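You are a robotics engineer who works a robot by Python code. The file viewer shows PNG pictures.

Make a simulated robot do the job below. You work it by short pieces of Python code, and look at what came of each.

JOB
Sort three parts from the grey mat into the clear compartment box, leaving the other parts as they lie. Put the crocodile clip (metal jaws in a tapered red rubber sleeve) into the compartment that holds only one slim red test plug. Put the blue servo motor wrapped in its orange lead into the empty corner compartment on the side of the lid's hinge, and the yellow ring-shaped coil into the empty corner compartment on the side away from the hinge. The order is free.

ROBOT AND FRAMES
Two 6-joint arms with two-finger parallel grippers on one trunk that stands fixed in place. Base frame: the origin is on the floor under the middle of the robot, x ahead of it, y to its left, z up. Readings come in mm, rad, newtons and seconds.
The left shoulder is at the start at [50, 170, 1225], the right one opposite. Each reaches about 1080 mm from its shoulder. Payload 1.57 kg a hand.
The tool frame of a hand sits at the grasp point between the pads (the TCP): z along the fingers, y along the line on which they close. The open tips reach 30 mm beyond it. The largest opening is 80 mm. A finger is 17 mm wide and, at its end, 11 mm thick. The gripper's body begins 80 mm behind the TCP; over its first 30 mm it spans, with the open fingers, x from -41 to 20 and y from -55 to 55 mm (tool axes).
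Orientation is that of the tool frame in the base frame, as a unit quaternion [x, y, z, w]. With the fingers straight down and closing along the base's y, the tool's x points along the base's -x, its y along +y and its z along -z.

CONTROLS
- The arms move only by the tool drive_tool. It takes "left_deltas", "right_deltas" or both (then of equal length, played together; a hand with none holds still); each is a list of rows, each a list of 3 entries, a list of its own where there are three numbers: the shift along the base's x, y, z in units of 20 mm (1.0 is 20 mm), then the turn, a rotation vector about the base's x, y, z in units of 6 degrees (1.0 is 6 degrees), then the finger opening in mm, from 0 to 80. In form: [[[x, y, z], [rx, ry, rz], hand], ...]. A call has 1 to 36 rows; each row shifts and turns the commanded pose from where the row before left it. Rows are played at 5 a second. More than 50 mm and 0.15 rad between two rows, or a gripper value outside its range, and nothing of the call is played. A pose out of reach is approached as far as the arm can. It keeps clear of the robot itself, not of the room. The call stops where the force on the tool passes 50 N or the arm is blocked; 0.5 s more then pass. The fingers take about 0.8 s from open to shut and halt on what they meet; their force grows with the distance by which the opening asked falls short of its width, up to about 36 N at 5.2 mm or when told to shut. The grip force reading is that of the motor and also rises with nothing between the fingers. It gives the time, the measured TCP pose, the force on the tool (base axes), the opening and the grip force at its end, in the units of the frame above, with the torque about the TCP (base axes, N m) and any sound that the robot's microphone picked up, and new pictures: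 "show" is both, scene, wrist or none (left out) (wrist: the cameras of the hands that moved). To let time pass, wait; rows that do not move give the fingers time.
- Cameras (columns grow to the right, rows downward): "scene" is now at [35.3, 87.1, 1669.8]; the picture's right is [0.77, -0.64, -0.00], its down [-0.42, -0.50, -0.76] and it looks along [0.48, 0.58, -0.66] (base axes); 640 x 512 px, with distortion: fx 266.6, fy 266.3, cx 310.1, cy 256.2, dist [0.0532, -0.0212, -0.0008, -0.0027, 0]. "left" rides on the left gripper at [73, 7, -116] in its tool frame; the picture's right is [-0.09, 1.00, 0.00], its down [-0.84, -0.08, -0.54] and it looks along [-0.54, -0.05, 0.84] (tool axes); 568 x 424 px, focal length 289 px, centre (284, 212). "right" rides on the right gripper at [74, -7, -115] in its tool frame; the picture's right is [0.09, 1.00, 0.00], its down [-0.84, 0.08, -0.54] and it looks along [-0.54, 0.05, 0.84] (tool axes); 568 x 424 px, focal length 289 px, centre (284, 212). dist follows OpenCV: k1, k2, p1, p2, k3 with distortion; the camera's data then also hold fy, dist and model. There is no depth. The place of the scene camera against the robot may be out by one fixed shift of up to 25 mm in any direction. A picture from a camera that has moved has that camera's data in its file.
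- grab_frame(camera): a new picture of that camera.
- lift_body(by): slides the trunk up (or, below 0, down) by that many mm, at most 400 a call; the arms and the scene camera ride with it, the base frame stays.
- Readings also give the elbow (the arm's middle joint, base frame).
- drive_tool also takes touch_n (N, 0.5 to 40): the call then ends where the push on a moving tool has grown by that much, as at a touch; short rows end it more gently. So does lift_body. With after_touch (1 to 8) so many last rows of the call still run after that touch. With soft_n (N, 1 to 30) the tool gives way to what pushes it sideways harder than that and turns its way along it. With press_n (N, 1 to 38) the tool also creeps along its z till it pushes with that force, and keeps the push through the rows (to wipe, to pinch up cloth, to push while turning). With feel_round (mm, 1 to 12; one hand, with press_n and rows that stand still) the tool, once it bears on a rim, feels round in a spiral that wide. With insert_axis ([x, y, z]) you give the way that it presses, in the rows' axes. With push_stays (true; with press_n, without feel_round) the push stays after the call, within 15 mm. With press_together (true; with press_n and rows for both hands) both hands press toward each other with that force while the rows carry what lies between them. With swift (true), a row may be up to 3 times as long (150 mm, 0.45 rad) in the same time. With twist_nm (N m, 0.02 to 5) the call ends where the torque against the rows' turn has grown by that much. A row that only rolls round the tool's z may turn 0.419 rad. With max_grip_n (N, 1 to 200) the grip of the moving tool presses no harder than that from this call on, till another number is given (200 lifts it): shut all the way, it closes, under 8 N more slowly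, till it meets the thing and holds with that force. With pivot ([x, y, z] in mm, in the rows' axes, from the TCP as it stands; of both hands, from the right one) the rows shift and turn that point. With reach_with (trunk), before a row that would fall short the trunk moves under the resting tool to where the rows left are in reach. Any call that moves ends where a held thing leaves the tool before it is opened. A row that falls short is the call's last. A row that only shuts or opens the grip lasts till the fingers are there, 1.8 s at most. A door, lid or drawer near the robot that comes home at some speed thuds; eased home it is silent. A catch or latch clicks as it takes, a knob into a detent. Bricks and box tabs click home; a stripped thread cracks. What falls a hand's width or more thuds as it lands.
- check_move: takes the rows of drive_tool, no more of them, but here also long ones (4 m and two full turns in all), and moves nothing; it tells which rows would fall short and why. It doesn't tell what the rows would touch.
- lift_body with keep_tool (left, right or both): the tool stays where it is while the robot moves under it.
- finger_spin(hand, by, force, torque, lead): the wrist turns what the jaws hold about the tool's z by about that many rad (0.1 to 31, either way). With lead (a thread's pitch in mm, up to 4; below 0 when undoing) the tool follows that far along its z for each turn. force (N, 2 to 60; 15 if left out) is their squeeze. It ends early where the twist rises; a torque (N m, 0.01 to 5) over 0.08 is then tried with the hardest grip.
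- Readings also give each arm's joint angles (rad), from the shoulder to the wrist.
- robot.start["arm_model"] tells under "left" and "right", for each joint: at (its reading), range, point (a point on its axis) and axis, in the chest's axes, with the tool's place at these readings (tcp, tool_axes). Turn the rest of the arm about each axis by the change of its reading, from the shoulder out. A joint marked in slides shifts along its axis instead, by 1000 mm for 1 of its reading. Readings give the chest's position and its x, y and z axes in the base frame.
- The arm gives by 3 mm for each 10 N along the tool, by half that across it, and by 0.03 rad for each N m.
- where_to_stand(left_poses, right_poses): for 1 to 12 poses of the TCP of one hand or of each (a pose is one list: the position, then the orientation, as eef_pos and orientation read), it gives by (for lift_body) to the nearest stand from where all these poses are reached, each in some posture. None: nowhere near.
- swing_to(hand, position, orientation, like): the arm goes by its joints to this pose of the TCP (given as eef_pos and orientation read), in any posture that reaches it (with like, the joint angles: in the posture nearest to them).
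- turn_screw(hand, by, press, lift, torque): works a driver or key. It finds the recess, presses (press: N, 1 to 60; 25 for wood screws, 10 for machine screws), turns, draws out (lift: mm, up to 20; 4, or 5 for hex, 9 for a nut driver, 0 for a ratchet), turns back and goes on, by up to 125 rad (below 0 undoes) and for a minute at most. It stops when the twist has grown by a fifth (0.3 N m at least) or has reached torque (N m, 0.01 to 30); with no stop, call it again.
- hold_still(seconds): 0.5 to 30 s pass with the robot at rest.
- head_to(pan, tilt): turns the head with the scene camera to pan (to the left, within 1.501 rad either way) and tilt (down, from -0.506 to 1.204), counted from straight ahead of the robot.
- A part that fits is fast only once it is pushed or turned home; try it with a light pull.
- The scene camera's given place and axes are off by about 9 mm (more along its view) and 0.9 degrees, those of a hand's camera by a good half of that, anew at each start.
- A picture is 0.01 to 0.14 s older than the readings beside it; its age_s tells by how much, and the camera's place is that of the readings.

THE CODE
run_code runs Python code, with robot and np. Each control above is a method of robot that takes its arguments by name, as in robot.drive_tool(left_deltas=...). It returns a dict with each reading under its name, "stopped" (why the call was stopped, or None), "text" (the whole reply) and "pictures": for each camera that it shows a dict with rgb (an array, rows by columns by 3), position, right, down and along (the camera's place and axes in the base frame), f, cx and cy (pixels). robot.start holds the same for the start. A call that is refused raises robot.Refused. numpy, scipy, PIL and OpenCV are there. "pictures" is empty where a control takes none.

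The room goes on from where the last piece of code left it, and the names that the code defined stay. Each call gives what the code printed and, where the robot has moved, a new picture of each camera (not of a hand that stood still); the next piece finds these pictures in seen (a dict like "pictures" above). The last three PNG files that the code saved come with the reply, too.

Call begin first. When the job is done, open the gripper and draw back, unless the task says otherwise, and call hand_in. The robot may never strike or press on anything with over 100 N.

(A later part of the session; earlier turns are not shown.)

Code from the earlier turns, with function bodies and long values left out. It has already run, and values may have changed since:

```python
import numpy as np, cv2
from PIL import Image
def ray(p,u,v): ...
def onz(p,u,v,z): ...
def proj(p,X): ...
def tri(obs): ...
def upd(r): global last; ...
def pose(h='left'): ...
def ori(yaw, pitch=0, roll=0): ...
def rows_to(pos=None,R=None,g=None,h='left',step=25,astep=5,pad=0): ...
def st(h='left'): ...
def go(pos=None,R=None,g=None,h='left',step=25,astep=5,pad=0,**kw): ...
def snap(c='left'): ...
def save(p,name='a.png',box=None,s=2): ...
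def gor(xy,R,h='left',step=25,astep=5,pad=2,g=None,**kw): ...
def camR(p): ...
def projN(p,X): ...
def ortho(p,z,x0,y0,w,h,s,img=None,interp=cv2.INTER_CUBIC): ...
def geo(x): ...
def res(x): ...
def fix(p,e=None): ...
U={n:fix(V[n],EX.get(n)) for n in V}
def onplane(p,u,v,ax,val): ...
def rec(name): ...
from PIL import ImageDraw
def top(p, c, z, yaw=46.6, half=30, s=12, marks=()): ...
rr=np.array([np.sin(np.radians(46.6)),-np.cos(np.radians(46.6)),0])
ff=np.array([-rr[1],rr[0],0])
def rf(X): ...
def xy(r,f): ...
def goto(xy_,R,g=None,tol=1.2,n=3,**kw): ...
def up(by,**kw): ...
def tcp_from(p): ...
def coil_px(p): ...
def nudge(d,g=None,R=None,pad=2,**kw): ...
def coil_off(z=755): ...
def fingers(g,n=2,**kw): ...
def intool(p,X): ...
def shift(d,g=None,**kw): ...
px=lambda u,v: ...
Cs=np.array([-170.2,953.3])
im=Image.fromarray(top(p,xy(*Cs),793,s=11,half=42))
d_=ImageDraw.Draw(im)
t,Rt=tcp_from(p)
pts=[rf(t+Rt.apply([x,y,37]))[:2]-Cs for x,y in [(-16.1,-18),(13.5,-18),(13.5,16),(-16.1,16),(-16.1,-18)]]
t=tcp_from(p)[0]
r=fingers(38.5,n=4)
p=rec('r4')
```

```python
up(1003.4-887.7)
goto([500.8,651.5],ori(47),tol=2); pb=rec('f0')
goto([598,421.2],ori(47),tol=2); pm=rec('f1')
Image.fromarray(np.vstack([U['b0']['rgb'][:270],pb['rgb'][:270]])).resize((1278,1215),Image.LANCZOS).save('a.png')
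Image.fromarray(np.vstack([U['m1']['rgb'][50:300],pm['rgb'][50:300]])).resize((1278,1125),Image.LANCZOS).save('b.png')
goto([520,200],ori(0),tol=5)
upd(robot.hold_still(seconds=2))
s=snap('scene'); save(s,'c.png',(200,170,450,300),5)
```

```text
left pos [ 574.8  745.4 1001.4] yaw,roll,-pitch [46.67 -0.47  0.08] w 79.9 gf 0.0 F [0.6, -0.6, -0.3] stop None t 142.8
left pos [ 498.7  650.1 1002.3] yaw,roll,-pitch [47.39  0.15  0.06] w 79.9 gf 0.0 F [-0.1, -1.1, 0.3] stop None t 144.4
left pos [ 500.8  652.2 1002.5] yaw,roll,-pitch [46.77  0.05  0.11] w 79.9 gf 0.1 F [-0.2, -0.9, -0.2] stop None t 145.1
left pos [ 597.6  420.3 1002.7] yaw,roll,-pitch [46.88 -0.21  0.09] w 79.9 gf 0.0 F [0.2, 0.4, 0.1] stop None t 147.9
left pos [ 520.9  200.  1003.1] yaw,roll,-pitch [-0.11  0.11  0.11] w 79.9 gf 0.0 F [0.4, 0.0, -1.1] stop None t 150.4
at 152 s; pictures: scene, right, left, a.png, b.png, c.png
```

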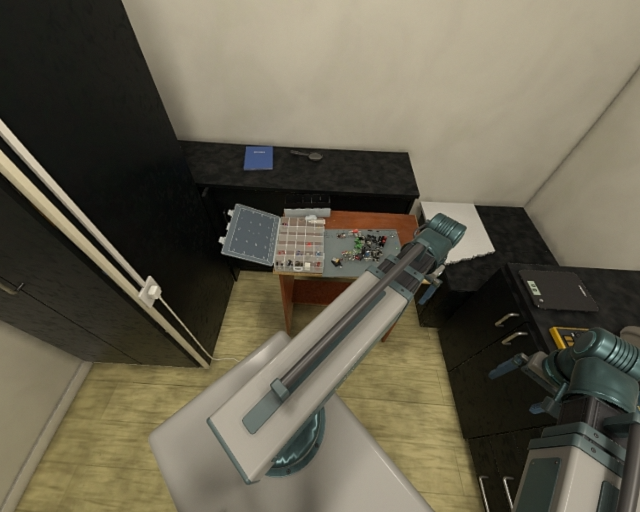

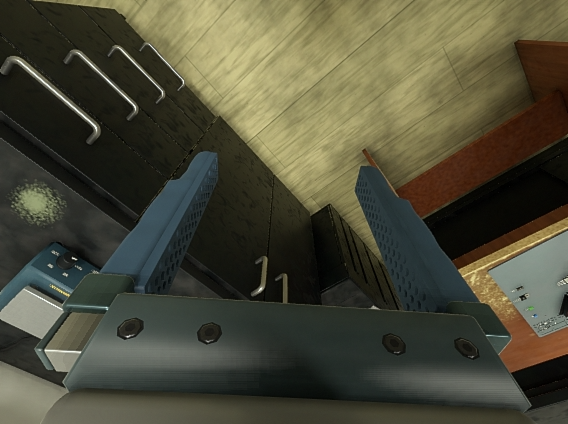

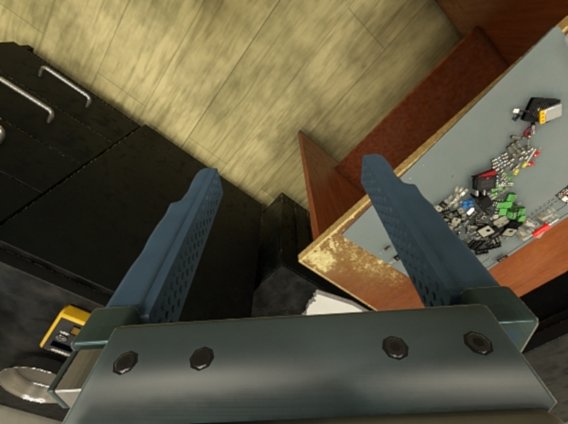

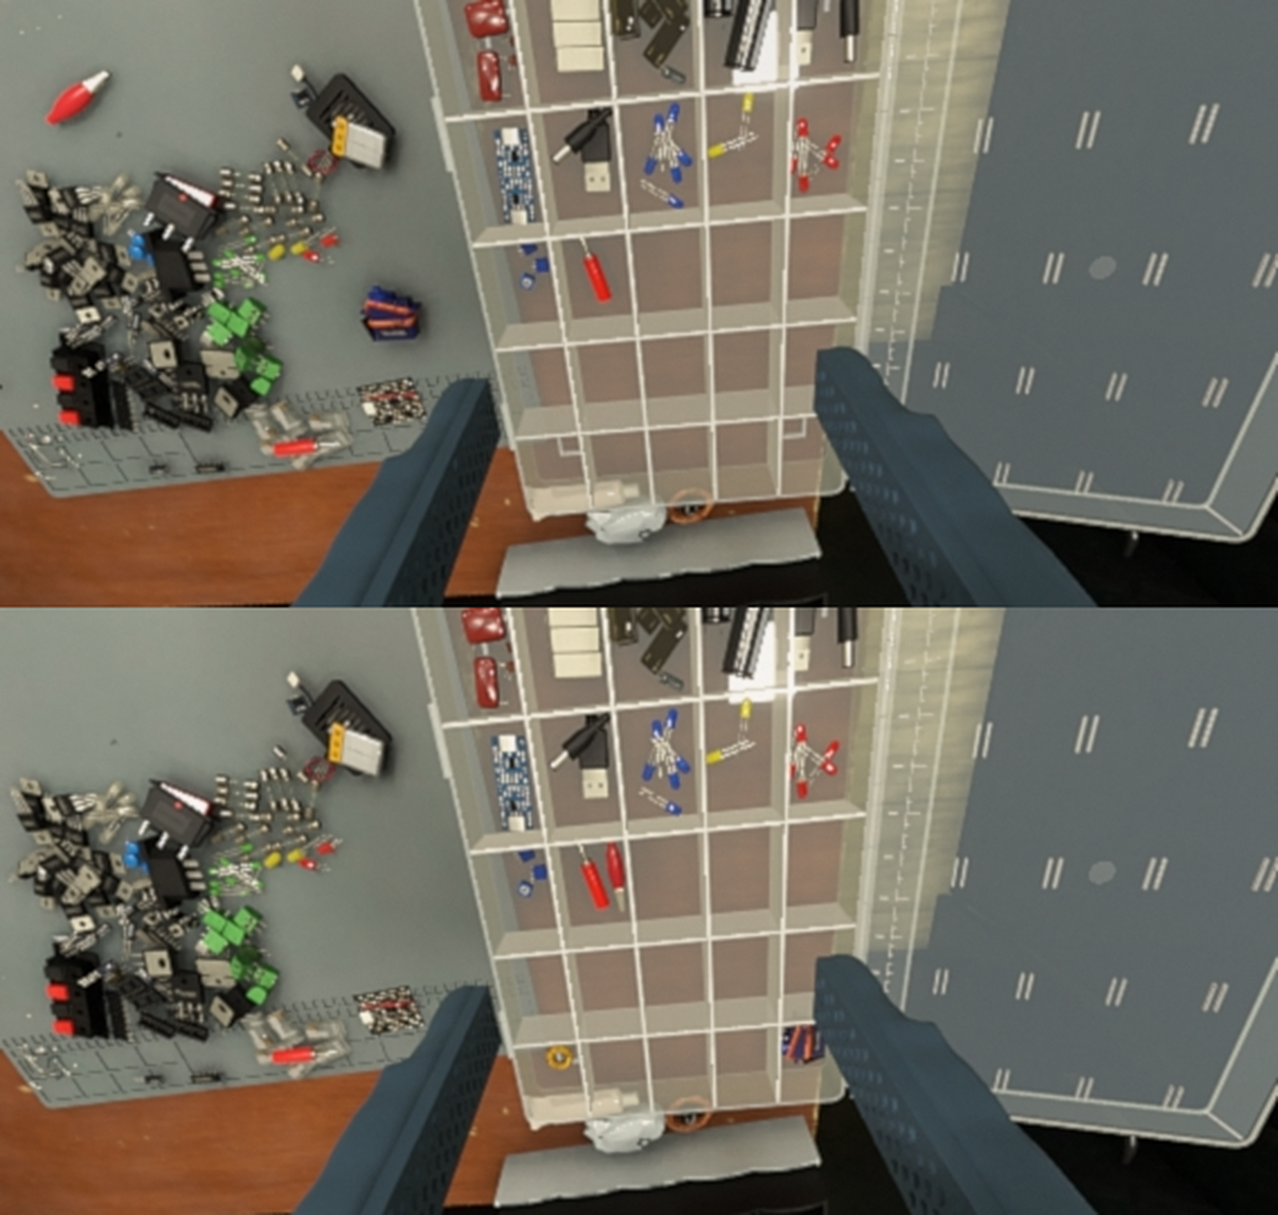

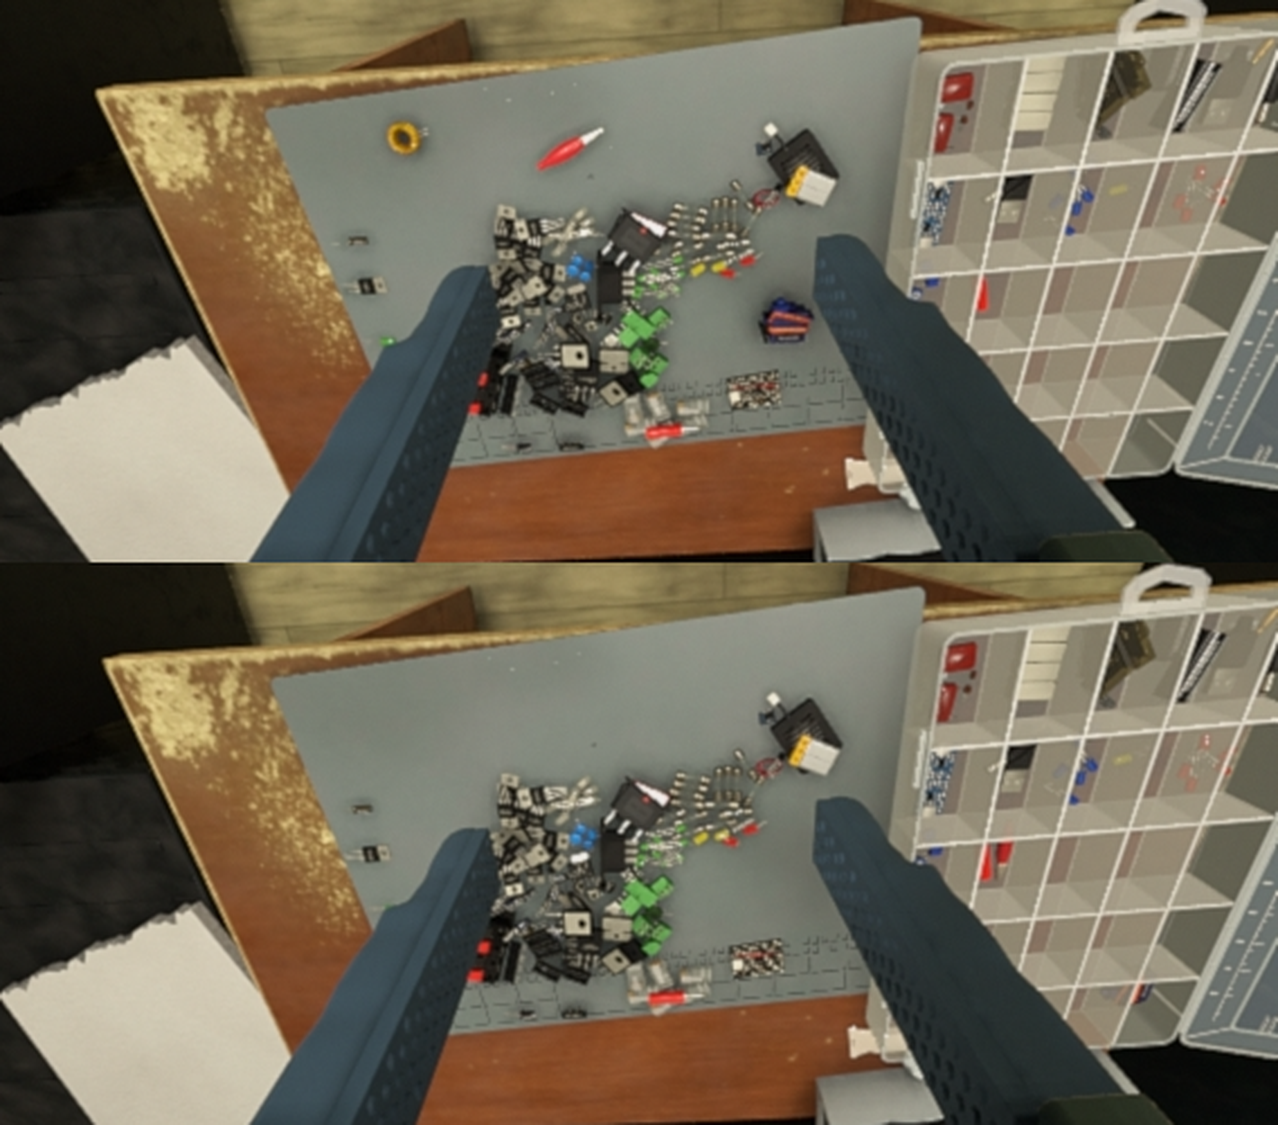

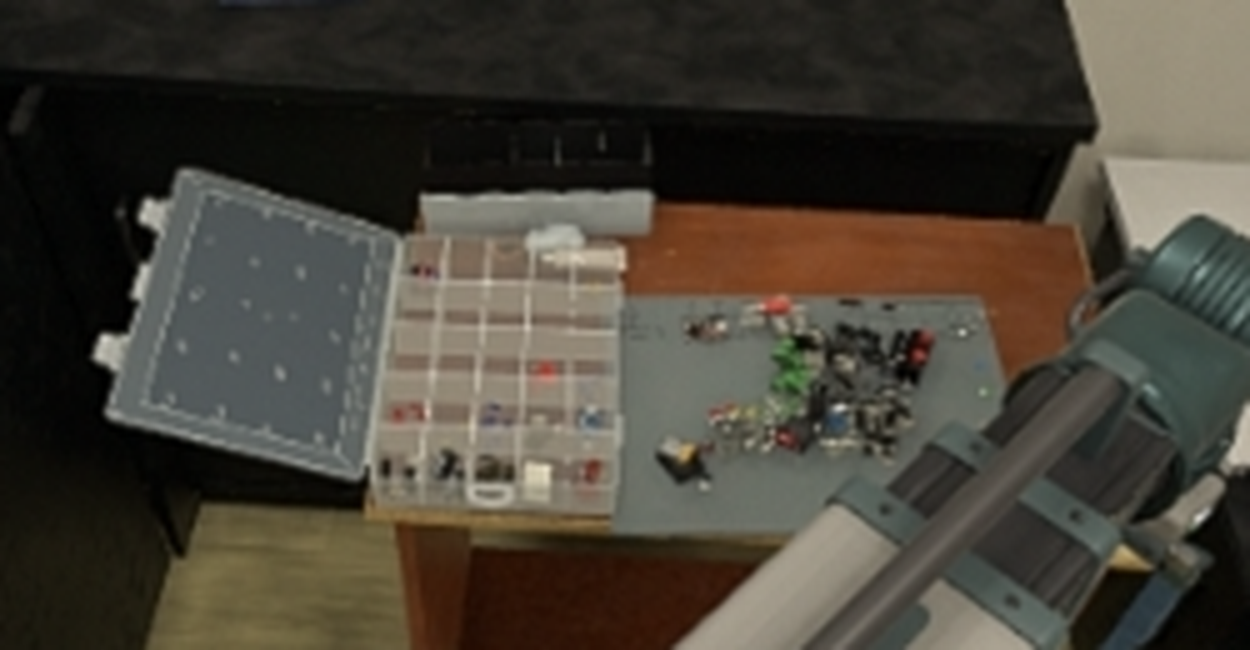

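Request:
hand_in()

```text
Handed in.
```

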